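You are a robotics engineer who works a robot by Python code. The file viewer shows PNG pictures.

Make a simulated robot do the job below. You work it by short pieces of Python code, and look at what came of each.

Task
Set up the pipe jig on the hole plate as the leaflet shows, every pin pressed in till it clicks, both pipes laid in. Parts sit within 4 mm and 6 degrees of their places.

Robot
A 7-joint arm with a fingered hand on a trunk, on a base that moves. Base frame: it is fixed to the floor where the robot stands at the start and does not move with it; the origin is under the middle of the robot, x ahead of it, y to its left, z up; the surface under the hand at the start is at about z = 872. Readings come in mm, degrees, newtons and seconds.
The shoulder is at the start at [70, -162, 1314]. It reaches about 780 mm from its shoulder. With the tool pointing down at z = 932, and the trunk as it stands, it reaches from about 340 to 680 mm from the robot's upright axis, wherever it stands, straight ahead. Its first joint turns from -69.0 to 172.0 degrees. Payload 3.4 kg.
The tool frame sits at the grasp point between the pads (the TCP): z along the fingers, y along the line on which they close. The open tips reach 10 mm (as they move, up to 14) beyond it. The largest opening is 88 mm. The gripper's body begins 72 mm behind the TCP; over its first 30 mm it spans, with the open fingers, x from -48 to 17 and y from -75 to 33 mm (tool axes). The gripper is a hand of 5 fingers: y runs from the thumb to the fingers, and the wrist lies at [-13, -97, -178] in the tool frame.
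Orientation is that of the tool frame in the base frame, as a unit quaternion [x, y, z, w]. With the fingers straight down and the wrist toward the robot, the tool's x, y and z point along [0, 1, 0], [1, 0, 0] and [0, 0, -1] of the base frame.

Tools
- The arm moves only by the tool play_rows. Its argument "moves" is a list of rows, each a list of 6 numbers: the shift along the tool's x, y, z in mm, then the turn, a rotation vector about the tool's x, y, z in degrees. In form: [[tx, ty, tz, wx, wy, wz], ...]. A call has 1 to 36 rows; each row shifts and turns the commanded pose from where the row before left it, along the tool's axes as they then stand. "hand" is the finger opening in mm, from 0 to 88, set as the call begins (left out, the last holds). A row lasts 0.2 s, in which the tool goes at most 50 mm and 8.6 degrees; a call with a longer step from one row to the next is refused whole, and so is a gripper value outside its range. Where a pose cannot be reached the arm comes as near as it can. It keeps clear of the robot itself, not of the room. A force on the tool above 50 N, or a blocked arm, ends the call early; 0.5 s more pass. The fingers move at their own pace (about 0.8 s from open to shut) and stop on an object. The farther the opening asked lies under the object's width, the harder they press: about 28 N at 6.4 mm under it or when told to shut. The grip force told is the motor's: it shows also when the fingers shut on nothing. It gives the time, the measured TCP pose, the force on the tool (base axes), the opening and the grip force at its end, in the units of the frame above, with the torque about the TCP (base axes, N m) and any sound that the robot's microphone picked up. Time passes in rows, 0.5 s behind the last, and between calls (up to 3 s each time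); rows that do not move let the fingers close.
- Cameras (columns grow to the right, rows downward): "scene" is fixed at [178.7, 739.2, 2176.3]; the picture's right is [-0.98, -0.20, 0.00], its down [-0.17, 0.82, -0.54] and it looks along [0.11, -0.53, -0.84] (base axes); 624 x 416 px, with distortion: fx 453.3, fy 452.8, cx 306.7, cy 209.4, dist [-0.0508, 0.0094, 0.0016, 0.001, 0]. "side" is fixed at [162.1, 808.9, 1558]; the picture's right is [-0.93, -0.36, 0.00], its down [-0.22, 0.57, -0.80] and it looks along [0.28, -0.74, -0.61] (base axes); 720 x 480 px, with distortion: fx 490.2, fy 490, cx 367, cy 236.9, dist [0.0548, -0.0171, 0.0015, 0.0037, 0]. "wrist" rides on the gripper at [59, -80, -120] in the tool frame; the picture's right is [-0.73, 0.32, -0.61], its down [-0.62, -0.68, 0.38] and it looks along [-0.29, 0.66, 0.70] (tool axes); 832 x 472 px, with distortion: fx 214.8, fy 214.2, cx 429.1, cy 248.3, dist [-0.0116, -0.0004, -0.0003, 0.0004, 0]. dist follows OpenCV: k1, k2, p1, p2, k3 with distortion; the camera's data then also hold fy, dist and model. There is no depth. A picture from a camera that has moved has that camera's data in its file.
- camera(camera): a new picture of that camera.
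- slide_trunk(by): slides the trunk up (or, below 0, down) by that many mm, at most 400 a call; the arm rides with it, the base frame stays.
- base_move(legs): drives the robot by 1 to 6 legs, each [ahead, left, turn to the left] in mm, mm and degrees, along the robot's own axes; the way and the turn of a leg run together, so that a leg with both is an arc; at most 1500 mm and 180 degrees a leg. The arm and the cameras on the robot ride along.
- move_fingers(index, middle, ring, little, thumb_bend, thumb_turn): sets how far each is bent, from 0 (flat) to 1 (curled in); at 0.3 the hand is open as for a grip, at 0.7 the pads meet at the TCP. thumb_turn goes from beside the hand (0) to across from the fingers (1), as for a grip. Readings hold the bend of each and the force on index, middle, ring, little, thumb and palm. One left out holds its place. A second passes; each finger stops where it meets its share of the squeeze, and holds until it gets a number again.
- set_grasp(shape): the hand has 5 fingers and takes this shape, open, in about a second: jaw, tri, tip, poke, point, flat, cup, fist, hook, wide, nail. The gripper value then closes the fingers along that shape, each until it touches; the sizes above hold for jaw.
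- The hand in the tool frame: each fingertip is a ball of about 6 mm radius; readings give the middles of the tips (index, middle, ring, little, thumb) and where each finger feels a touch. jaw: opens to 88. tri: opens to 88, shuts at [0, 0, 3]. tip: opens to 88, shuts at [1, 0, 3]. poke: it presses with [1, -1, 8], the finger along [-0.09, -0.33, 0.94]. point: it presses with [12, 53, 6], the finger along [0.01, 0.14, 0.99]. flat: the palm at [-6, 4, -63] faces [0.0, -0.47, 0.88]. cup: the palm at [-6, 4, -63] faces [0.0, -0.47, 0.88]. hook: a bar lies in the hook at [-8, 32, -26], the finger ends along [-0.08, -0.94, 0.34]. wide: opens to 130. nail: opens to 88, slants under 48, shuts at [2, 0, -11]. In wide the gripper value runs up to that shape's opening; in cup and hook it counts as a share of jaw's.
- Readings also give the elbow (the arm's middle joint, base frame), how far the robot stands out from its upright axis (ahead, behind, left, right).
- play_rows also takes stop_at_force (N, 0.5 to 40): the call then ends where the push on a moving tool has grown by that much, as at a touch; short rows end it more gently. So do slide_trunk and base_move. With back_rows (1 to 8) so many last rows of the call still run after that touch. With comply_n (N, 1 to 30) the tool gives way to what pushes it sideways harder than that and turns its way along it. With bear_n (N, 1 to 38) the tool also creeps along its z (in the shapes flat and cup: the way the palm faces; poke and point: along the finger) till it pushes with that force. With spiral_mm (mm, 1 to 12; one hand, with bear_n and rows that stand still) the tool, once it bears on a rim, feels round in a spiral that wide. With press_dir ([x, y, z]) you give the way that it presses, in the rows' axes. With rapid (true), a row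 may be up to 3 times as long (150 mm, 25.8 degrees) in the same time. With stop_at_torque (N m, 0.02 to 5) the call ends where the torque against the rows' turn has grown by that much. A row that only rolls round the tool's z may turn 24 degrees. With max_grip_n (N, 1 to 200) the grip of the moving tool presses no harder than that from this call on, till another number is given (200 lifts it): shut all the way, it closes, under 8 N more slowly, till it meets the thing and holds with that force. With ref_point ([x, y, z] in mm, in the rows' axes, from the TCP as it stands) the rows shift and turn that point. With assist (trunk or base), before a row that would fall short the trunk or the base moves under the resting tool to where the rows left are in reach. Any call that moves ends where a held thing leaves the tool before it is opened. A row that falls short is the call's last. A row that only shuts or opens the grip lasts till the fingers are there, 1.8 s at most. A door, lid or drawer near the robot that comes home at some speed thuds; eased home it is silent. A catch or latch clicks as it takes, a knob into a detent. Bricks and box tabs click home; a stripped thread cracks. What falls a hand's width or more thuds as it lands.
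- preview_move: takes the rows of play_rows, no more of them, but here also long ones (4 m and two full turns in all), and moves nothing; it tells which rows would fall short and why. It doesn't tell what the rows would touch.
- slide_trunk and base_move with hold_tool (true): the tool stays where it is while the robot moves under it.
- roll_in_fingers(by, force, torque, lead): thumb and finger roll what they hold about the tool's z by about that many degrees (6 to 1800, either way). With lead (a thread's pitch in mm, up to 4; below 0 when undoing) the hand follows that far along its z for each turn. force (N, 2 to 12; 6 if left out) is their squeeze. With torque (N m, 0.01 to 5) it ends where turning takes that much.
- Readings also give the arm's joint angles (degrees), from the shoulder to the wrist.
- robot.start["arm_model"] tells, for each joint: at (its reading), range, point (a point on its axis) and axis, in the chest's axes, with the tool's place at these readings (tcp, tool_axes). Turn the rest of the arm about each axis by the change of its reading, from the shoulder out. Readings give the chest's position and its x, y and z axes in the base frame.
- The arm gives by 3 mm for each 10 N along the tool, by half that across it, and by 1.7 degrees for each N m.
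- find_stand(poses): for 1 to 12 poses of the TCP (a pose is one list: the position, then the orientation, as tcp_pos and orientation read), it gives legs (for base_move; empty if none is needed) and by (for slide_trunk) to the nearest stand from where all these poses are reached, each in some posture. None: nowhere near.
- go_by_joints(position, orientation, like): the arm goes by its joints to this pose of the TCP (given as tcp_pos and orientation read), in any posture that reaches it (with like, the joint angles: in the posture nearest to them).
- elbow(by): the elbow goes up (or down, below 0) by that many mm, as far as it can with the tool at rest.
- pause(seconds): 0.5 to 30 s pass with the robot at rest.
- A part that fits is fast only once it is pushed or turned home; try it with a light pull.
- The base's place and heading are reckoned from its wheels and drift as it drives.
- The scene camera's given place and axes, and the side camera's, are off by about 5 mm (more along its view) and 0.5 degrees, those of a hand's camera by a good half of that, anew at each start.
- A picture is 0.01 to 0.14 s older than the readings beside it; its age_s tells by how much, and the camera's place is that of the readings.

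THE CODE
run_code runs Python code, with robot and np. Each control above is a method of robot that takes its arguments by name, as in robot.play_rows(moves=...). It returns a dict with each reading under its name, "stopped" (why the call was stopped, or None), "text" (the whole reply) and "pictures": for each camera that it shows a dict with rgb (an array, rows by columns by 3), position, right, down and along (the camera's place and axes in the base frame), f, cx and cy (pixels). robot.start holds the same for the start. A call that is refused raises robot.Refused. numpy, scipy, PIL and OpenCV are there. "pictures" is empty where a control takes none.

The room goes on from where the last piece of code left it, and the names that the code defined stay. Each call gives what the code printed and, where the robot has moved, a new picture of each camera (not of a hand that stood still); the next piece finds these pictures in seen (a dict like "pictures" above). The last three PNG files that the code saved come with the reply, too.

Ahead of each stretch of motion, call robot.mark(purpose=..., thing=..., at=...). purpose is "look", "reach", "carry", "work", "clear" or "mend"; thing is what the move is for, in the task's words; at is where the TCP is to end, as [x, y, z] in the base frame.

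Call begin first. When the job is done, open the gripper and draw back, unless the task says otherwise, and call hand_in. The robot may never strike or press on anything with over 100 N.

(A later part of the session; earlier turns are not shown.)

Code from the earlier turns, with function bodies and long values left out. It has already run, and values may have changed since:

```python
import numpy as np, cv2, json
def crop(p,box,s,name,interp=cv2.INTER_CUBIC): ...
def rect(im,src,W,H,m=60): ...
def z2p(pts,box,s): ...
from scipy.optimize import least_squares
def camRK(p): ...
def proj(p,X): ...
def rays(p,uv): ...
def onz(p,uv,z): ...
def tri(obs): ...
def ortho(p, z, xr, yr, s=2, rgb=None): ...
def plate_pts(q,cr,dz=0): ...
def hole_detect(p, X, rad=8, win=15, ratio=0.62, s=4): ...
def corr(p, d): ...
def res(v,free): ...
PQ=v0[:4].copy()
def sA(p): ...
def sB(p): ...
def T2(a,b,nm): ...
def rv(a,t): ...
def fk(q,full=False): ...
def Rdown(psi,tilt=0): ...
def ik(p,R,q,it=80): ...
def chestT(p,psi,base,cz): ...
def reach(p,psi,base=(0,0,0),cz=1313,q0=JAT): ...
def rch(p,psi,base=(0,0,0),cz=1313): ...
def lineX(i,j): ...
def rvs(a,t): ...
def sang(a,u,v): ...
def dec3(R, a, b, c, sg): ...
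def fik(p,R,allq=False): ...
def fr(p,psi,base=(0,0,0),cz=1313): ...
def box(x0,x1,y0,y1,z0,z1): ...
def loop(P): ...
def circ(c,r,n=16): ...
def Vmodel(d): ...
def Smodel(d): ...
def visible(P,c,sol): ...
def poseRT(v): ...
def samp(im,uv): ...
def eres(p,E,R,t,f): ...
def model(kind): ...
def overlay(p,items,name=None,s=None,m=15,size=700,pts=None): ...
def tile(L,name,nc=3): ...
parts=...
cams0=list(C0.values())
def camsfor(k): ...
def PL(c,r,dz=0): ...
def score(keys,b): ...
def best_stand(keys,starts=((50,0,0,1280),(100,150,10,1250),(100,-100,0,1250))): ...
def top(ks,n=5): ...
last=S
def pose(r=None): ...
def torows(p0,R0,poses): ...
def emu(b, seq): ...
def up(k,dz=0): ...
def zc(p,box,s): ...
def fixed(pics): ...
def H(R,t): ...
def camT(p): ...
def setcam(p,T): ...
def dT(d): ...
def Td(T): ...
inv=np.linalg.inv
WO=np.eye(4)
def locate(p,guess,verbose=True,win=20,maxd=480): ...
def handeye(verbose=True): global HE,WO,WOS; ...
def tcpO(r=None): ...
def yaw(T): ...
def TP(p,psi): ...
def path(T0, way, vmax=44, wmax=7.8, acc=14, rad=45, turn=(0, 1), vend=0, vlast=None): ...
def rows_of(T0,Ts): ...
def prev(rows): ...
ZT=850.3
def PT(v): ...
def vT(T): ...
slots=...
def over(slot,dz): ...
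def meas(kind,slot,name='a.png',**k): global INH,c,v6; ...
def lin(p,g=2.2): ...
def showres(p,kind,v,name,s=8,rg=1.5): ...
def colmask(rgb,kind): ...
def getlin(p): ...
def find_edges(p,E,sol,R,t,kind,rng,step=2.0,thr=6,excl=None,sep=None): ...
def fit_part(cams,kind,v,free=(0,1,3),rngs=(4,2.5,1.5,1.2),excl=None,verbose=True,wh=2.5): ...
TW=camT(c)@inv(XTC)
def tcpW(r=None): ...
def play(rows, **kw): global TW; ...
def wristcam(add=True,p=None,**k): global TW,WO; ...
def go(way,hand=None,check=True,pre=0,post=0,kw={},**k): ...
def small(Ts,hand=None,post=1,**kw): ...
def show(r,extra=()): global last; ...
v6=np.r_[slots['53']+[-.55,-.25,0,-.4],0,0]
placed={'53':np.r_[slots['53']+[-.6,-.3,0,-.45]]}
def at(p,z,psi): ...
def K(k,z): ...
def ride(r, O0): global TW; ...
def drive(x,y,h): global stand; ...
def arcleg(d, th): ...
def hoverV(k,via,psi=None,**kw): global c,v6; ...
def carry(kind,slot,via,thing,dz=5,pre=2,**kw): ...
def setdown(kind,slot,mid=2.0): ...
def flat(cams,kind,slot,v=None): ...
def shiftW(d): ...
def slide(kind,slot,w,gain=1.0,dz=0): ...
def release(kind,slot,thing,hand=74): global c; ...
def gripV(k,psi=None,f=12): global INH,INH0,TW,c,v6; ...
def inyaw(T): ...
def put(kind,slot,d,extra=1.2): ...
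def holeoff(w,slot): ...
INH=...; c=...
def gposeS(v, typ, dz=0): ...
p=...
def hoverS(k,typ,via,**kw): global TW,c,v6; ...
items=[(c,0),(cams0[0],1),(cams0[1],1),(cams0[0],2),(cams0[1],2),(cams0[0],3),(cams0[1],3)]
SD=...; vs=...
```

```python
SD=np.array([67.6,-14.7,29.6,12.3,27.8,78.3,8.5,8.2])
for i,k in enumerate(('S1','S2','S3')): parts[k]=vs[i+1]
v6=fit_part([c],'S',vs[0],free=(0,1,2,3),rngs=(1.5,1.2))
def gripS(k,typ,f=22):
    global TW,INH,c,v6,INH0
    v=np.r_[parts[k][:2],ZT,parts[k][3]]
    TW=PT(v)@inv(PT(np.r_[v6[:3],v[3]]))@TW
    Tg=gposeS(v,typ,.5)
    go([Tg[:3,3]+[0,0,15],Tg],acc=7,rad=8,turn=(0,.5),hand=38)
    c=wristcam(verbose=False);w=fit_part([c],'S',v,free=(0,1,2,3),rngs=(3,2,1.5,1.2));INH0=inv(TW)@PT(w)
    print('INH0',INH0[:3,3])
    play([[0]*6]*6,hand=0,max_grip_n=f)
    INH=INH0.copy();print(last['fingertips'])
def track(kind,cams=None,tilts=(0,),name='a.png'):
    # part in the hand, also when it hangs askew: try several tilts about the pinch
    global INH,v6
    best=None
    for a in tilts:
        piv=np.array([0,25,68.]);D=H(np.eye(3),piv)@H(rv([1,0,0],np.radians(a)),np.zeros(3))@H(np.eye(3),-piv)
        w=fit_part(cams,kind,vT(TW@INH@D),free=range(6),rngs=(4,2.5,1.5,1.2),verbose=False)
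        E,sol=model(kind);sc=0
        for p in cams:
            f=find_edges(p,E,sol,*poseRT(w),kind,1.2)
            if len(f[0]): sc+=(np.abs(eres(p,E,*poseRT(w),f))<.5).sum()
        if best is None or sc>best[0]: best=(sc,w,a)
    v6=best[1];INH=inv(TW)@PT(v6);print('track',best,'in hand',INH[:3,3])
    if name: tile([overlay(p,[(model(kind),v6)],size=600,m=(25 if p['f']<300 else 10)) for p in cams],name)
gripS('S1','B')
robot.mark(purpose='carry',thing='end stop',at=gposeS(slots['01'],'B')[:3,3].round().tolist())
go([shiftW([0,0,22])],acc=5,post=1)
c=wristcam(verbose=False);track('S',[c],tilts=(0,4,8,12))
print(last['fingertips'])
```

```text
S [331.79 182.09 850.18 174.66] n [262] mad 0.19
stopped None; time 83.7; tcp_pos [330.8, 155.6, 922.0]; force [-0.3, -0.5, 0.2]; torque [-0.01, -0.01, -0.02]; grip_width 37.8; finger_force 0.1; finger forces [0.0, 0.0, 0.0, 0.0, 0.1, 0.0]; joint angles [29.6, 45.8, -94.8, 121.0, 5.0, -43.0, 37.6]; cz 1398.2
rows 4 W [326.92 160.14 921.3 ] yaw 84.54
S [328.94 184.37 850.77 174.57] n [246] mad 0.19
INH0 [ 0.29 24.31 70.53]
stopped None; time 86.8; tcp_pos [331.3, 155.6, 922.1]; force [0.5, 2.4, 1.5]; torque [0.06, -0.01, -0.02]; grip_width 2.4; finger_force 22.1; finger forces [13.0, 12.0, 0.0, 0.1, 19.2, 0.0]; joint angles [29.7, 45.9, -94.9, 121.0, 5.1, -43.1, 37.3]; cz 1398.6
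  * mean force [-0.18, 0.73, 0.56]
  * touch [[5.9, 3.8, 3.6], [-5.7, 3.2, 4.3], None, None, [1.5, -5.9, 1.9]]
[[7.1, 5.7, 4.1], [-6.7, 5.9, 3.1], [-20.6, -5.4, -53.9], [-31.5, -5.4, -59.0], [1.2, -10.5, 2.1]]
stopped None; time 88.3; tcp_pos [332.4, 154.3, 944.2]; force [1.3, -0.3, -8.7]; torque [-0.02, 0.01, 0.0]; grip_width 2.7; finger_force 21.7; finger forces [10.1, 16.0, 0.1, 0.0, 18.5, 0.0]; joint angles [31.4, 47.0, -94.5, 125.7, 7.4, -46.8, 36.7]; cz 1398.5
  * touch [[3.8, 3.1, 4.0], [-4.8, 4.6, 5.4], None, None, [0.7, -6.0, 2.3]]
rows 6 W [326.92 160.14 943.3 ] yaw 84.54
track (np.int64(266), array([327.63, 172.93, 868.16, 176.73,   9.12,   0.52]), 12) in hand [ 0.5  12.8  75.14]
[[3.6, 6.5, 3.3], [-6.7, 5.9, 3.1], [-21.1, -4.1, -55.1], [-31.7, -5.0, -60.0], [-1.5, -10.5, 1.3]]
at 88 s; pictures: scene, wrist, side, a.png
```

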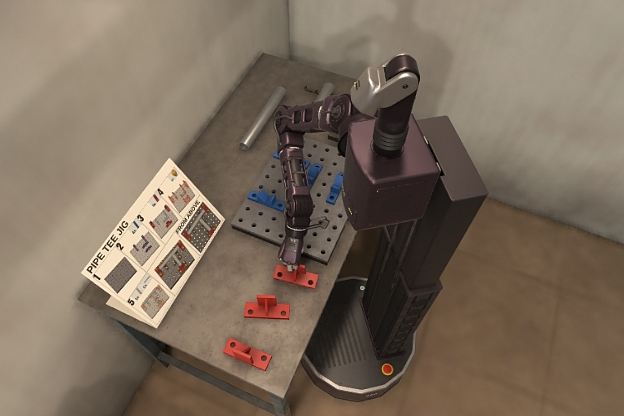

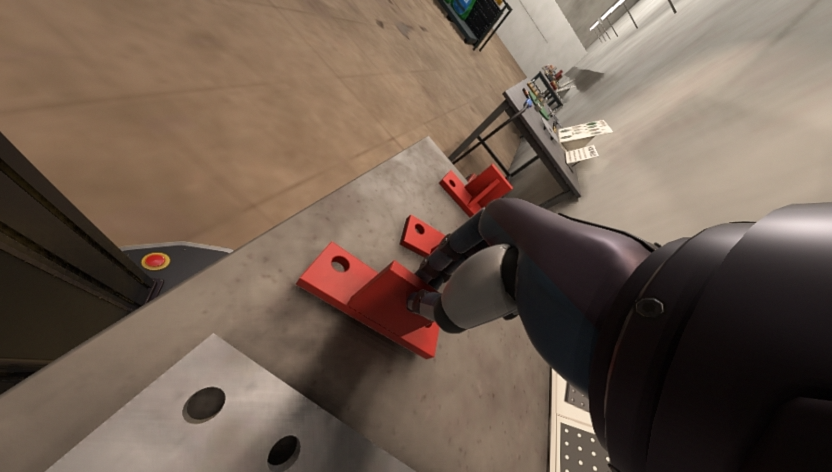

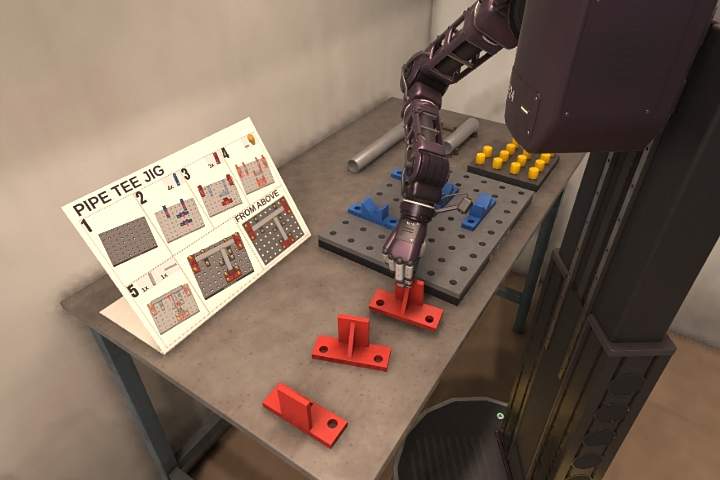

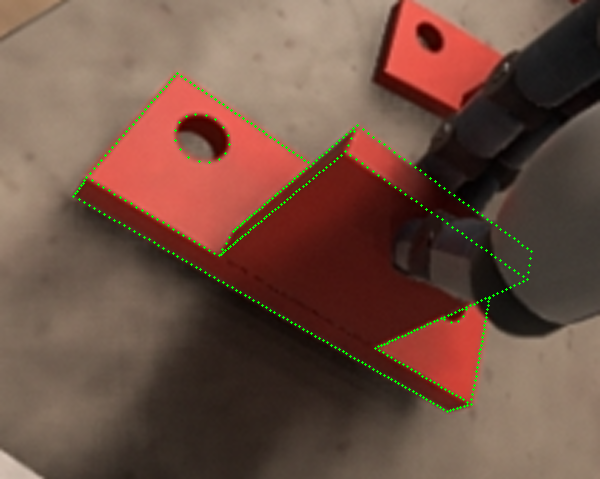

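```python
def about(piv,R): return H(np.eye(3),piv)@H(R,np.zeros(3))@H(np.eye(3),-np.array(piv,float))
EDGE=np.array([0,-15,0.]);PIV=np.array([0,25.3,68.])
def edge_err(slot):
    # where the stop would lie if rolled flat about its back edge, against its slot
    T=PT(v6)@about(EDGE,rv([1,0,0],np.radians(-v6[4])));w=vT(T);d=w[:4]-slots[slot];d[3]=(d[3]+180)%360-180
    print('edge OFF',d,'roll %.1f pitch %.1f'%(v6[4],v6[5]));return d,w
def overS(slot,dz):
    # keep the hand upright: shift and turn it so that the back edge comes over its line
    d,w=edge_err(slot);w2=slots[slot]+[0,0,dz,0]
    return PT(w2)@inv(PT(w[:4]))@TW
def measS(slot,tilts=(0,),usefixed=True,name='a.png'):
    global c
    c=wristcam();cs=fixed({n:robot.camera(camera=n)['pictures'][n] for n in('scene','side')}) if usefixed else []
    track('S',[c]+cs,tilts,name=name);return edge_err(slot)[0]
Tg=overS('01',5)
go([TW[:3,3]+[0,0,48],Tg[:3,3]+[-3,3,25],Tg],turn=(.2,.85),rad=25,vmax=32,acc=7,post=2)
d=measS('01')
```

```text
edge OFF [-177.19  157.95  -18.89    8.95] roll 9.1 pitch 0.5
stopped None; time 92.4; tcp_pos [504.6, -4.7, 967.4]; force [-0.9, -0.6, -8.1]; torque [-0.02, 0.0, 0.01]; grip_width 3.2; finger_force 21.7; finger forces [8.8, 14.2, 0.0, 0.1, 18.5, 0.1]; joint angles [62.4, 73.9, -114.2, 110.2, 62.7, -10.5, -5.3]; cz 1397.1
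  * mean force [0.1, 0.05, -8.38]
  * touch [[2.2, 1.4, 3.0], [-6.9, 4.5, 4.3], None, None, [-2.7, -5.9, 2.5]]
rows 16 W [502.15   2.46 967.19] yaw 75.58
locate n 11 good 11 med px 0.10 vs guess [ 2.11  2.33  0.63  0.1  -0.39  0.04] sd [0.37 0.4  0.43 0.1  0.14 0.06]
track (np.int64(757), array([506.38,  13.39, 890.93, 171.11,   9.23,   0.27]), 0) in hand [ 0.42 12.51 75.65]
edge OFF [ 1.52 -1.6   3.85  3.29] roll 9.2 pitch 0.3
at 92 s; pictures: scene, wrist, side, a.png
```

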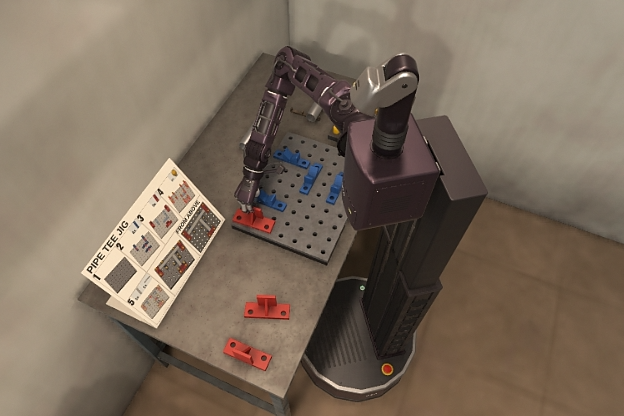

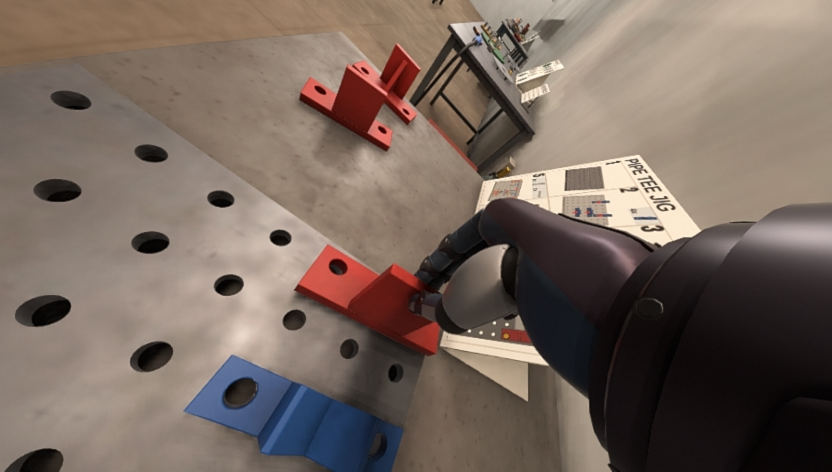

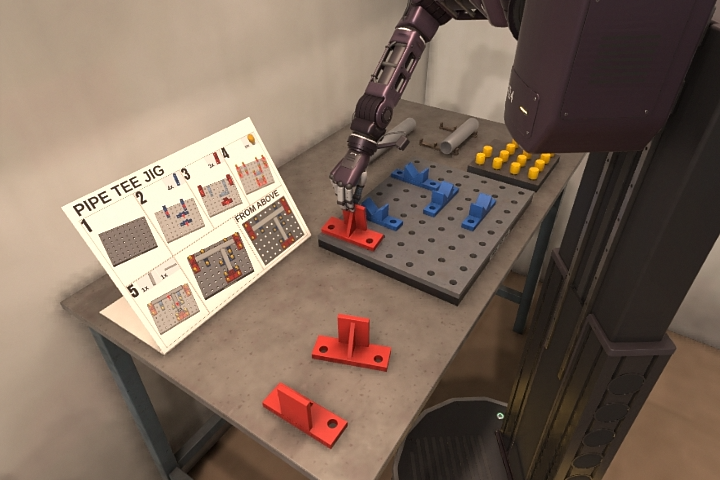

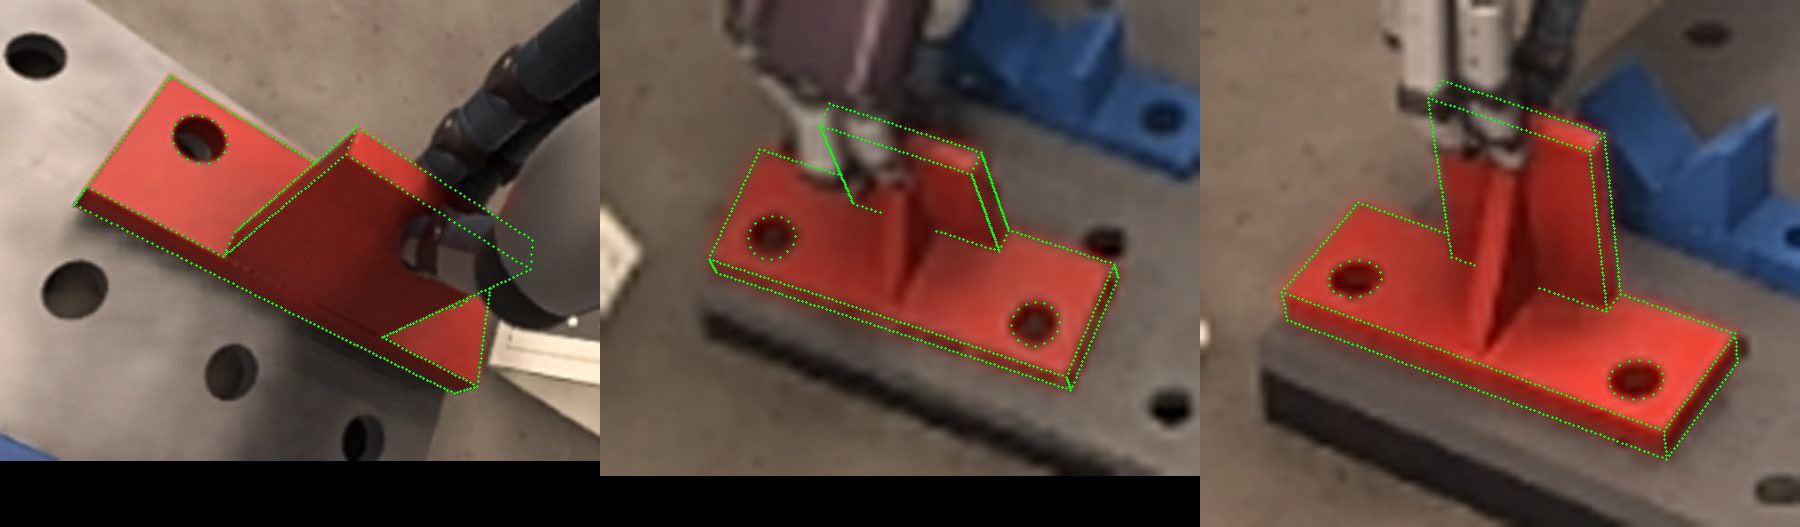

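```python
small([overS('01',3.5),overS('01',2),overS('01',.8)],post=1)
d=measS('01');print(last['fingertips'])
```

```text
edge OFF [ 1.52 -1.6   3.85  3.29] roll 9.2 pitch 0.3
edge OFF [ 1.52 -1.6   3.85  3.29] roll 9.2 pitch 0.3
edge OFF [ 1.52 -1.6   3.85  3.29] roll 9.2 pitch 0.3
stopped None; time 93.3; tcp_pos [500.9, -3.6, 963.0]; force [0.7, 1.0, -8.1]; torque [0.0, 0.04, 0.01]; grip_width 3.0; finger_force 21.5; finger forces [8.4, 11.8, 0.0, 0.0, 18.5, 0.1]; joint angles [53.8, 74.2, -105.4, 111.1, 50.4, -12.4, 7.5]; cz 1397.1
  * touch [[3.2, 2.2, 2.2], [-7.8, 2.8, 3.2], None, None, [-2.6, -6.8, 2.1]]
locate n 9 good 9 med px 0.09 vs guess [-0.97 -0.04  0.58  0.24 -0.19 -0.08] sd [0.51 0.58 0.53 0.16 0.19 0.07]
track (np.int64(790), array([503.48,  15.72, 886.89, 170.7 ,   9.07,  -0.07]), 0) in hand [ 0.46 12.32 75.57]
edge OFF [-1.38  0.74 -0.15  2.83] roll 9.1 pitch -0.1
[[4.2, 5.3, 2.5], [-8.4, 6.0, 2.9], [-21.1, -4.1, -55.1], [-31.7, -5.0, -60.0], [-3.0, -10.0, 2.0]]
at 93 s; pictures: scene, wrist, side, a.png
```

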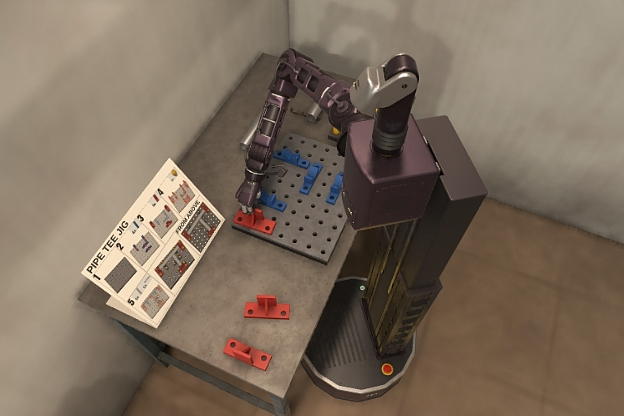

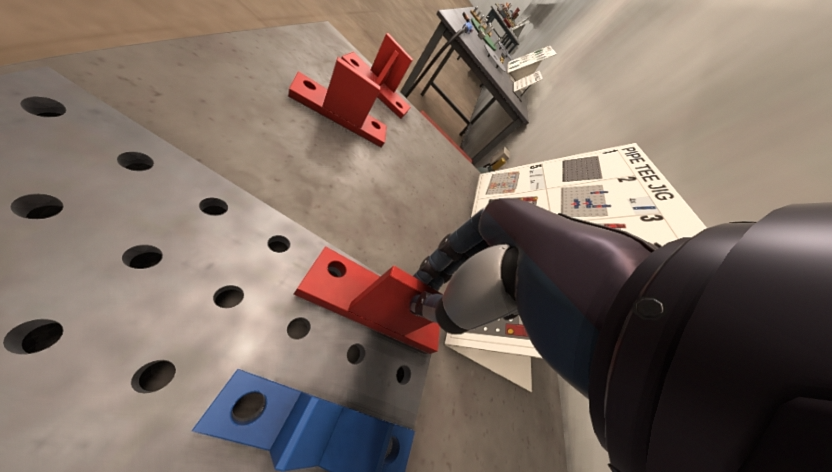

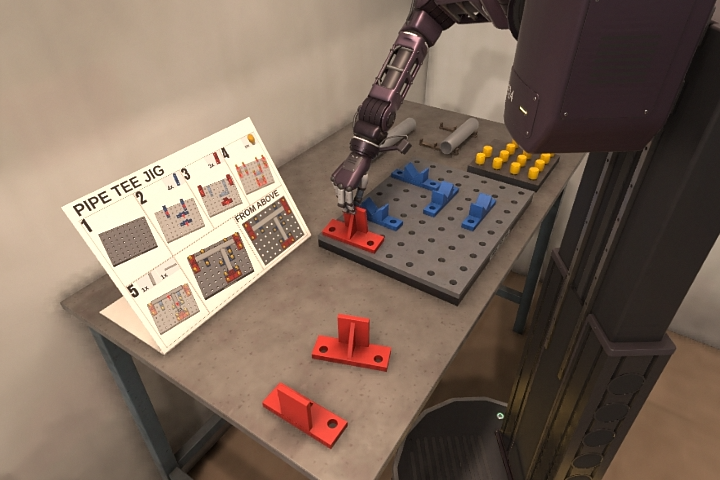

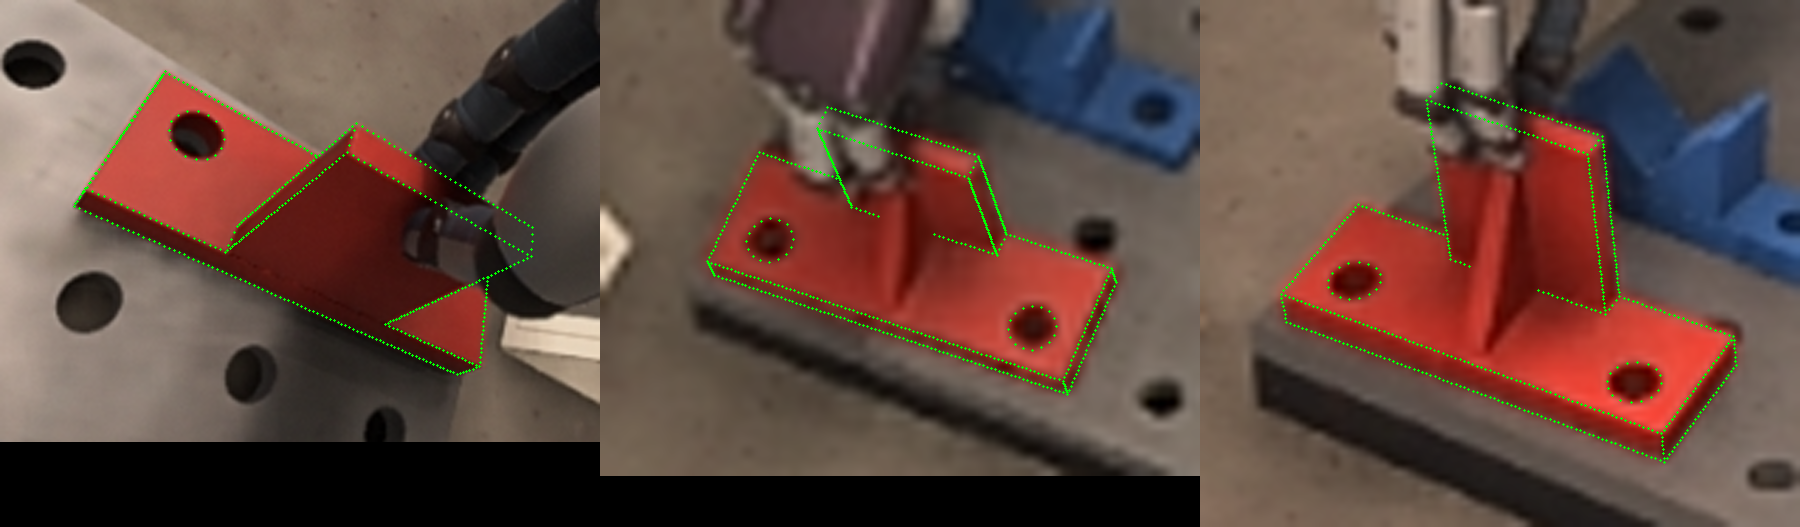

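```python
def rollflat(slot,lift=1.0,extra=1.5,gain=1.0):
    d,w=edge_err(slot)
    def T_(dz,f):
        D=PT(np.r_[w[:2]-d[:2],PQ[2]+dz,w[3]-gain*d[3]])@inv(PT(w[:4]));Th=D@TW;Tp=D@PT(v6)
        T2=Tp@about(EDGE,rv([1,0,0],np.radians(-v6[4]*f)))
        sh=(T2@np.r_[PIV,1]-Tp@np.r_[PIV,1])[:3]
        return H(np.eye(3),sh-[0,0,extra*f**.5])@Th
    Ts=[T_(lift,0),T_(lift,0),T_(-.3,0)]+[T_(-.3,f) for f in(.15,.4,.7,.9,1)]
    small(Ts,post=1)
    return measS(slot,tilts=(0,-5,-9))
d=rollflat('01');print(last['fingertips'])
```

```text
edge OFF [-1.38  0.74 -0.15  2.83] roll 9.1 pitch -0.1
stopped None; time 95.4; tcp_pos [500.4, -13.4, 958.2]; force [0.1, 0.0, -2.3]; torque [0.05, 0.0, 0.02]; grip_width 1.6; finger_force 22.3; finger forces [6.5, 11.9, 0.1, 0.1, 18.3, 0.1]; joint angles [46.8, 75.6, -99.5, 110.9, 42.2, -12.0, 15.3]; cz 1397.2
  * touch [[8.3, 0.9, 2.5], [-8.5, 3.4, 3.4], None, None, [-1.7, -5.8, 2.1]]
locate n 8 good 8 med px 0.08 vs guess [-0.36 -1.09 -1.45 -0.15  0.36 -0.15] sd [0.58 0.6  0.5  0.16 0.2  0.08]
track (np.int64(836), array([504.08,  15.59, 884.34, 167.97,  -0.17,   0.05]), 0) in hand [ 3.16 23.93 72.67]
edge OFF [-0.76  0.8  -0.29  0.1 ] roll -0.2 pitch 0.1
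[[7.9, 3.8, 2.7], [-7.4, 5.9, 3.4], [-21.1, -4.1, -55.1], [-31.7, -5.0, -60.0], [-1.8, -10.5, 2.0]]
at 95 s; pictures: scene, wrist, side, a.png
```

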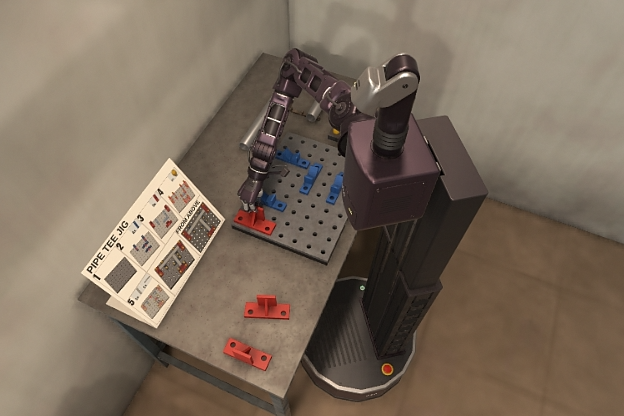

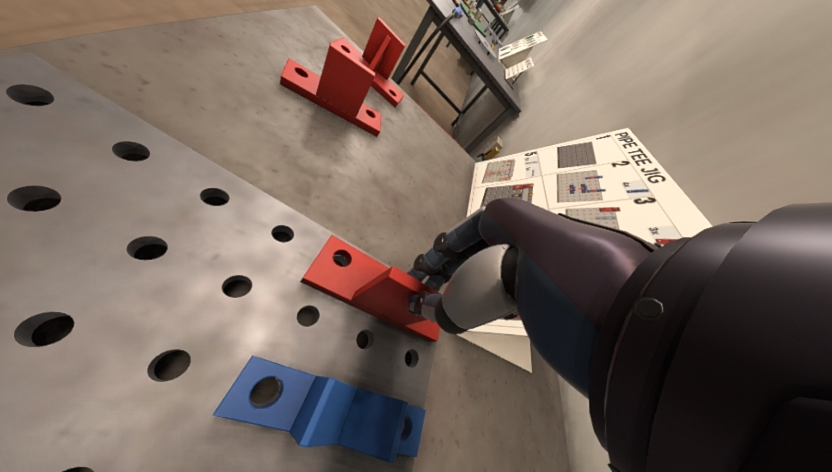

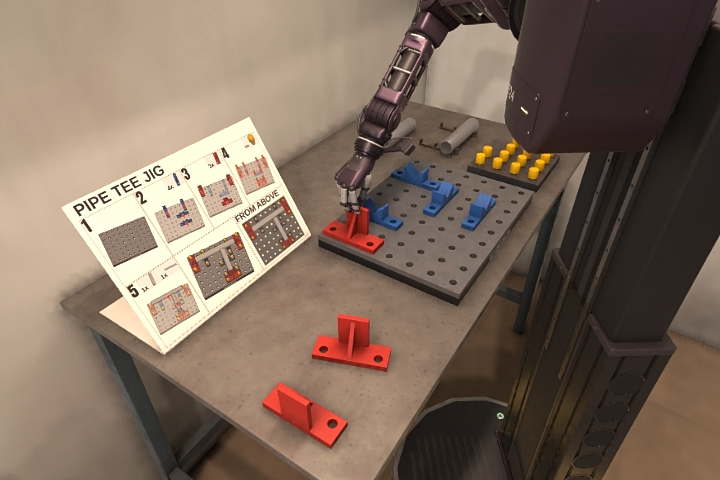

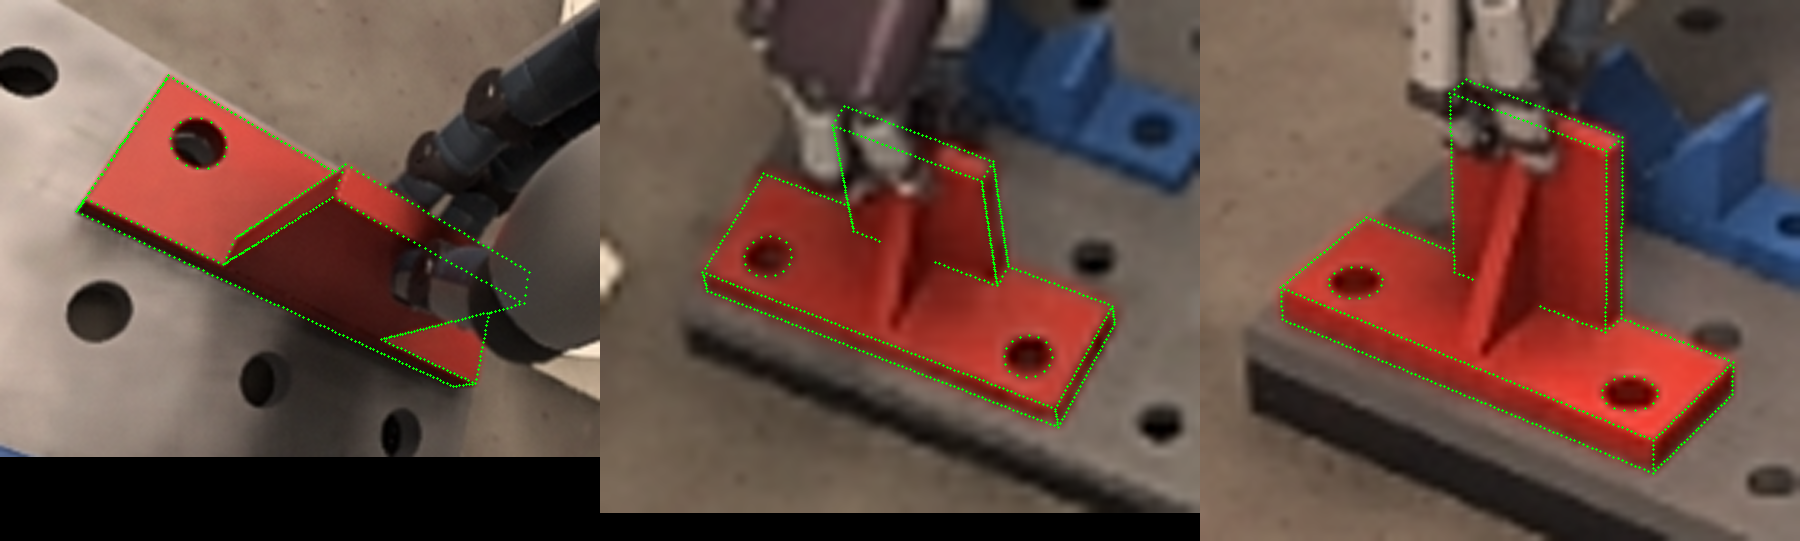

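```python
def allcams():
    return [c]+fixed({n:robot.camera(camera=n)['pictures'][n] for n in('scene','side')})
release('S','01','end stop',hand=38)
placed['01']=flat(allcams(),'S','01')
def Tlist(L): return rows_of(TW,L)
v2=np.r_[parts['S2'][:2],ZT,parts['S2'][3]];v3=np.r_[parts['S3'][:2],ZT,parts['S3'][3]]
L=[shiftW([0,0,30]),gposeS(v2,'B',60),gposeS(v2,'B'),gposeS(v2,'B',75),TP([290,60,1000],125),gposeS(slots['56'],'B',50),gposeS(slots['56'],'B',0),gposeS(slots['56'],'B',45),TP([300,80,1000],120),gposeS(v3,'A',50),gposeS(v3,'A')]
print(prev(Tlist(L)))
for T in L:
    O=inv(WO)@T;print(T[:3,3],round(yaw(T)),fr(O[:3,3],yaw(O),last['robot x, y, heading'],1398))
```

```text
stopped None; time 98.5; tcp_pos [499.6, -13.8, 958.7]; force [0.4, -0.4, -0.5]; torque [-0.03, -0.02, 0.03]; grip_width 38.3; finger_force 0.0; finger forces [0.0, 0.0, 0.0, 0.1, 0.0, 0.1]; joint angles [47.1, 75.6, -99.6, 111.0, 42.5, -12.2, 15.2]; cz 1397.2
  * mean force [-0.18, -0.2, -0.97]
locate n 8 good 8 med px 0.09 vs guess [ 0.6  -0.64 -0.4  -0.15 -0.   -0.04] sd [0.56 0.59 0.49 0.16 0.2  0.08]
01 flat OFF [-0.27 -0.68  0.   -3.56] holes [array([-1.02, -3.69]), array([0.47, 2.33])]
01 flat OFF [-0.19 -0.25  0.   -3.11] holes [array([-0.83, -2.89]), array([0.45, 2.38])]
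None
[499.06  -7.95 987.82] 70 (np.float64(29.032886852096397), array([-17.73,  58.84,  -9.79, 114.97,  66.49, -44.77, -27.53]))
[394.19 269.55 980.8 ] 99 (np.float64(34.926676178999), array([  58.69,   30.84, -102.46,  109.07,   42.76,  -38.01,   17.88]))
[394.19 269.55 920.8 ] 99 (np.float64(45.34263239095242), array([  50.89,   27.92, -101.66,   97.69,   41.37,  -31.7 ,   11.56]))
[394.19 269.55 995.8 ] 99 (np.float64(32.45223688564573), array([  62.84,   30.95, -105.18,  111.55,   42.81,  -37.95,   21.63]))
[ 290.   60. 1000.] 125 (np.float64(6.156343881429109), array([-17.59,  50.42, -28.36, 137.84,  60.04, -69.25, -55.55]))
[ 231.25 -182.38 1005.17] 168 (np.float64(12.413265306966679), array([ -48.6 ,  103.39,  -38.84,  131.59,   82.46,  -26.33, -118.11]))
[ 231.25 -182.38  955.17] 168 (np.float64(21.770424556684247), array([  41.63,   88.45, -123.4 ,  122.23,   80.86,  -36.79, -121.44]))
[ 231.25 -182.38 1000.17] 168 (np.float64(13.29361979732704), array([ -51.68,  102.73,  -35.81,  130.71,   82.28,  -26.43, -117.98]))
[ 300.   80. 1000.] 120 (np.float64(6.949442642117901), array([-11.66,  50.12, -34.06, 137.05,  57.  , -66.53, -47.25]))
[419.43 443.09 970.8 ] 79 (np.float64(22.838963237954943), array([ 51.94,  -0.16, -87.64,  72.07,  36.9 , -46.51,  26.7 ]))
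[419.43 443.09 920.8 ] 79 (np.float64(19.422460352147937), array([ 49.38,  -3.58, -91.97,  60.22,  37.6 , -36.82,  24.92]))
at 98 s; pictures: scene, wrist, side
```

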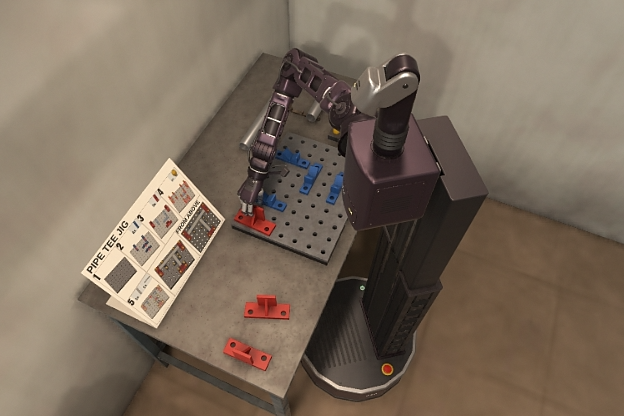

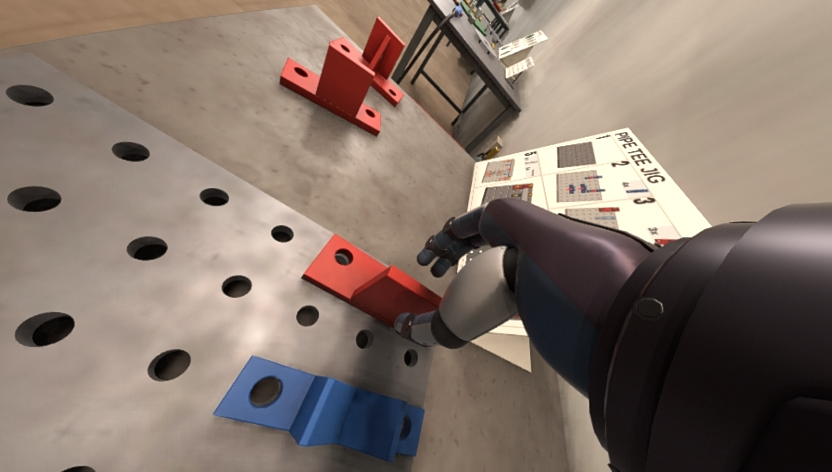

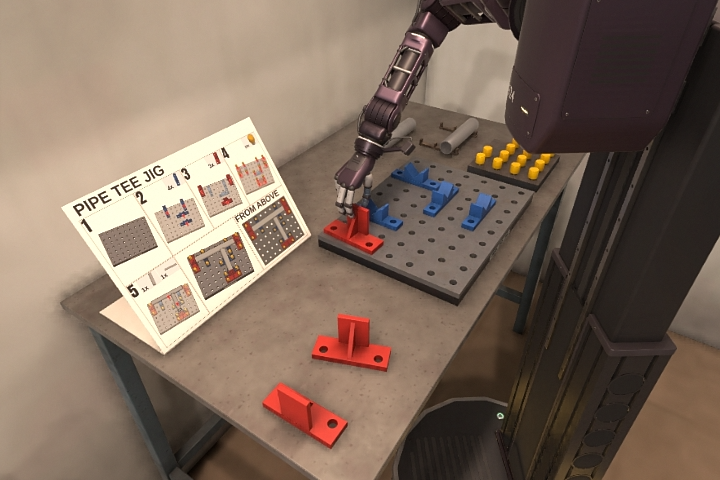

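```python
w=placed['01']
robot.mark(purpose='mend',thing='end stop',at=gposeS(slots['01'],'B')[:3,3].round().tolist())
Tg=gposeS(w,'B',.5)@H(np.eye(3),[-.6,0,0])
go([Tg],acc=6)
play([[0]*6]*5,hand=0,max_grip_n=20)
print(last['fingertips'])
INH=inv(TW)@PT(w)
Tp=PT(w);Ts=[]
for f in(.3,.7,1):
    sh=((Tp@about(EDGE,rv([1,0,0],np.radians(9*f))))@np.r_[PIV,1]-Tp@np.r_[PIV,1])[:3]
    Ts.append(shiftW(sh+[0,0,2*f**.5]))
Ts.append(H(np.eye(3),[0,0,2.5])@Ts[-1])
small(Ts,post=0)
d=measS('01',tilts=(6,9));print(last['fingertips'])
```

```text
stopped None; time 99.9; tcp_pos [500.6, -14.3, 954.2]; force [-0.1, 0.0, -0.5]; torque [0.0, -0.03, 0.01]; grip_width 38.3; finger_force 0.1; finger forces [0.0, 0.0, 0.0, 0.0, 0.0, 0.0]; joint angles [59.6, 73.9, -114.4, 108.4, 56.4, -7.4, 0.4]; cz 1397.3
rows 5 W [498.62  -8.69 955.67] yaw 74.75
stopped None; time 102.4; tcp_pos [500.0, -15.8, 954.8]; force [-2.3, 0.1, -0.3]; torque [0.05, 0.01, 0.07]; grip_width 3.4; finger_force 16.8; finger forces [6.8, 6.3, 0.0, 0.1, 13.4, 0.0]; joint angles [59.6, 73.9, -114.6, 108.4, 56.5, -7.4, 0.4]; cz 1397.3
  * mean force [-0.38, 0.14, 0.29]
  * touch [[5.3, 3.7, 4.7], [-7.4, 2.8, 3.1], None, None, [0.1, -7.1, 2.2]]
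[[7.4, 6.2, 3.3], [-8.4, 5.9, 3.4], [-21.0, -6.1, -52.3], [-30.3, -5.7, -57.5], [-0.4, -10.0, 2.7]]
stopped None; time 103.7; tcp_pos [505.1, -5.7, 962.0]; force [0.5, -0.4, -6.3]; torque [0.03, 0.04, 0.01]; grip_width 2.7; finger_force 20.3; finger forces [11.8, 7.9, 0.1, 0.0, 16.9, 0.0]; joint angles [60.4, 73.6, -113.2, 109.6, 56.6, -9.7, 1.2]; cz 1396.8
  * touch [[0.6, 2.5, 4.2], [-8.4, 1.6, 1.7], None, None, [0.9, -6.1, 2.9]]
locate n 8 good 8 med px 0.06 vs guess [-0.54  3.36  3.57 -0.12 -0.32  0.4 ] sd [0.46 0.5  0.51 0.14 0.18 0.06]
track (np.int64(713), array([507.84,  12.82, 886.68, 155.8 ,   9.03,  -0.08]), 9) in hand [-1.63 12.95 74.14]
edge OFF [  2.93  -2.14  -0.34 -12.08] roll 9.0 pitch -0.1
[[1.0, 5.8, 3.4], [-8.5, 5.3, 3.4], [-21.3, -3.2, -55.6], [-31.1, -3.3, -60.7], [0.7, -10.5, 2.2]]
at 104 s; pictures: scene, wrist, side, a.png
```

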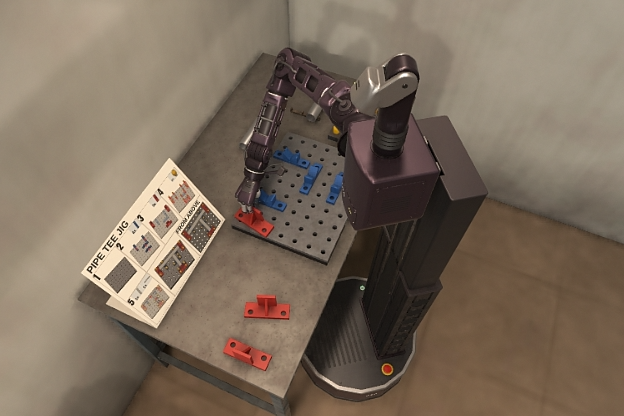

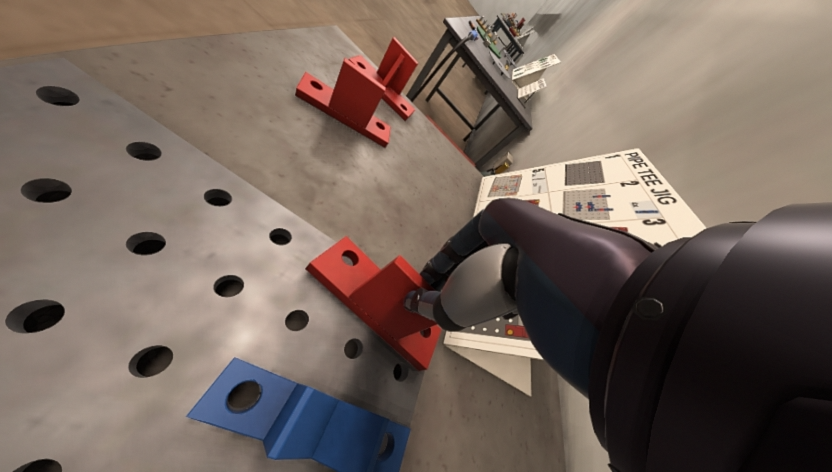

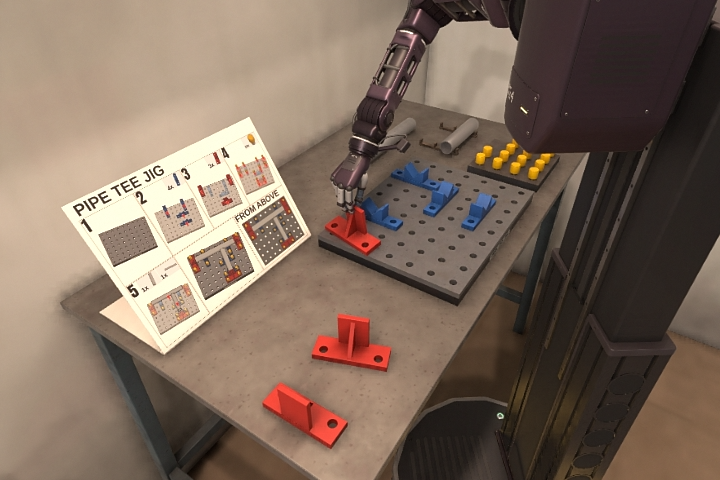

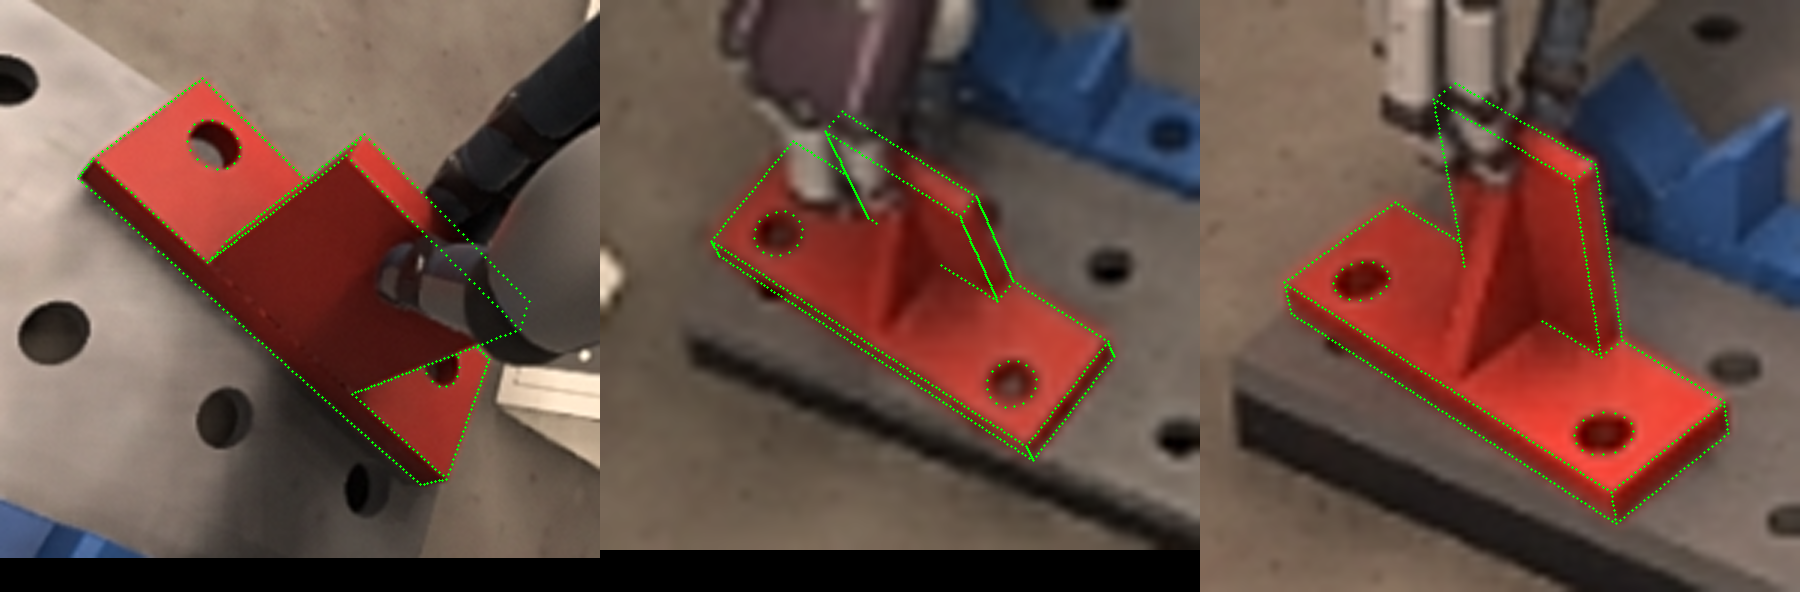

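```python
d,w=edge_err('01')
def corrT(w,d,dz,f=1): return PT(np.r_[w[:2]-f*d[:2],PQ[2]+dz,w[3]-f*d[3]])@inv(PT(w[:4]))@TW
small([corrT(w,d,3,.05),corrT(w,d,3.5,.35),corrT(w,d,3.5,.75),corrT(w,d,3.5,1)],post=2)
d=measS('01');print(last['fingertips'])
```

```text
edge OFF [  2.93  -2.14  -0.34 -12.08] roll 9.0 pitch -0.1
stopped None; time 105.1; tcp_pos [503.8, -3.2, 964.2]; force [1.3, -0.2, -8.6]; torque [-0.02, 0.02, -0.01]; grip_width 1.8; finger_force 20.2; finger forces [8.7, 9.1, 0.1, 0.0, 16.5, 0.0]; joint angles [69.9, 71.3, -122.4, 106.4, 108.0, -11.5, -55.9]; cz 1395.6
  * mean force [0.14, -0.25, -8.26]
  * touch [[5.5, 2.8, 3.2], [-8.1, 2.5, 3.2], None, None, [-1.5, -6.1, 2.1]]
locate n 13 good 13 med px 0.10 vs guess [-1.3  -0.2   0.92  0.03  0.22  0.3 ] sd [0.28 0.26 0.28 0.06 0.1  0.04]
track (np.int64(777), array([502.88,  14.56, 887.19, 176.19,  10.29,   0.05]), 0) in hand [-0.24 11.54 76.47]
edge OFF [-1.97 -0.47 -0.16  8.34] roll 10.3 pitch 0.0
[[5.1, 6.4, 4.7], [-8.1, 6.7, 3.2], [-21.3, -3.2, -55.6], [-31.1, -3.3, -60.7], [-0.5, -9.3, 2.2]]
at 105 s; pictures: scene, wrist, side, a.png
```

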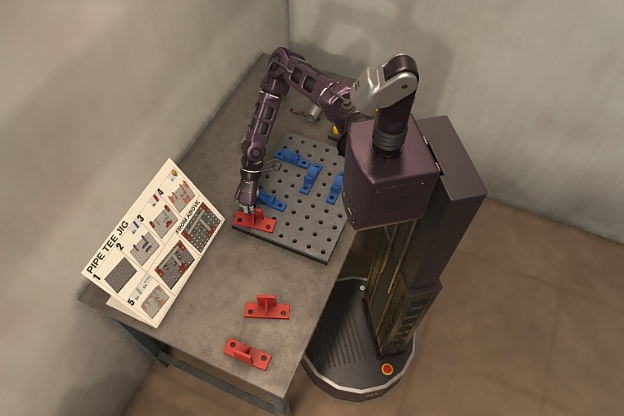

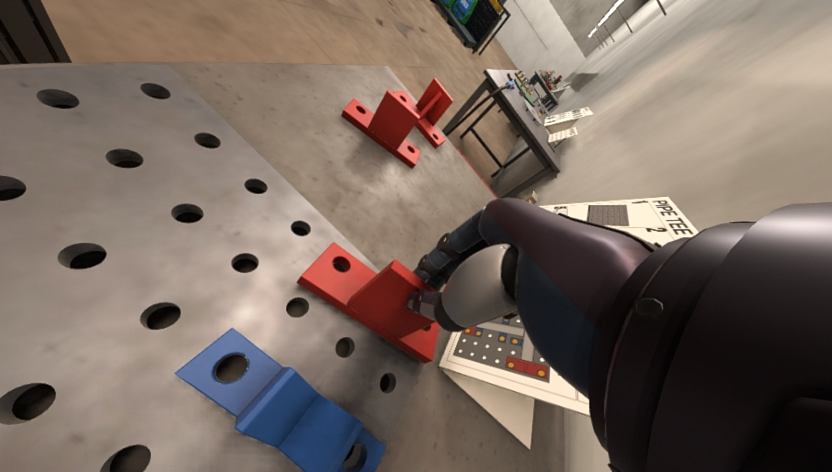

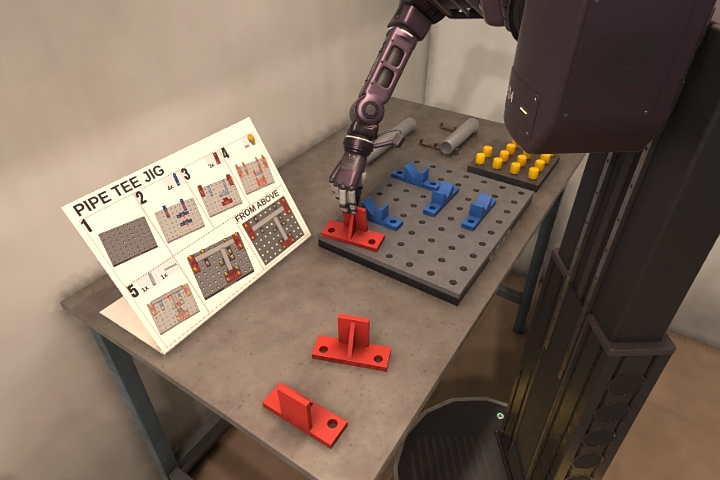

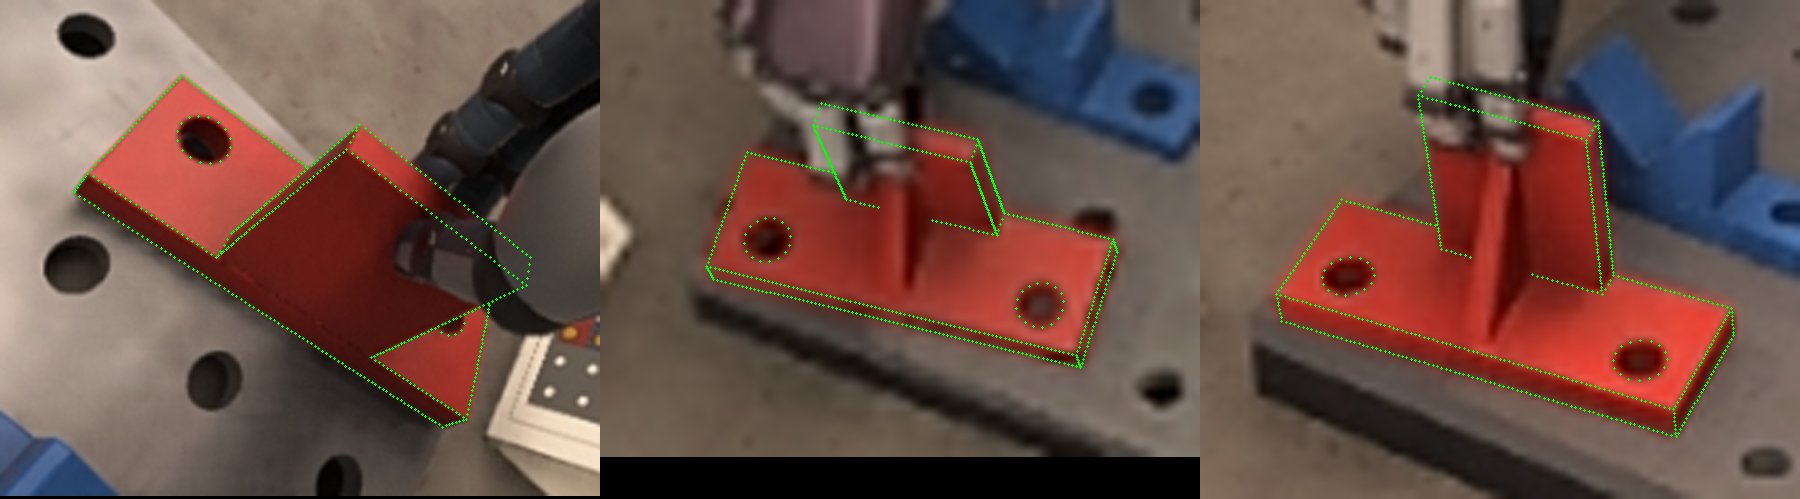

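```python
d,w=edge_err('01')
small([corrT(w,d,1.5,.1),corrT(w,d,1.8,.5),corrT(w,d,1.8,.9),corrT(w,d,1.8,1)],post=1)
d=measS('01');print(last['fingertips'])
```

```text
edge OFF [-1.97 -0.47 -0.16  8.34] roll 10.3 pitch 0.0
stopped None; time 106.2; tcp_pos [504.1, -3.2, 966.8]; force [0.1, -0.2, -9.0]; torque [0.01, -0.02, -0.06]; grip_width 1.8; finger_force 20.0; finger forces [9.0, 8.8, 0.1, 0.1, 16.6, 0.0]; joint angles [68.6, 72.7, -121.4, 109.7, 71.7, -9.0, -14.6]; cz 1395.6
  * touch [[6.1, 4.4, 3.2], [-7.6, 3.4, 3.5], None, None, [-0.3, -5.6, 2.9]]
locate n 12 good 12 med px 0.10 vs guess [ 0.93  0.37 -0.91  0.16 -0.27 -0.58] sd [0.31 0.28 0.39 0.07 0.12 0.05]
track (np.int64(747), array([507.78,  13.12, 890.  , 164.27,  10.69,   2.35]), 0) in hand [-3.27 10.96 76.45]
edge OFF [ 2.99 -1.96  2.55 -3.16] roll 10.7 pitch 2.3
[[5.1, 6.4, 4.7], [-7.4, 5.8, 3.6], [-21.3, -3.2, -55.6], [-31.1, -3.3, -60.7], [0.2, -9.1, 2.1]]
at 106 s; pictures: scene, wrist, side, a.png
```

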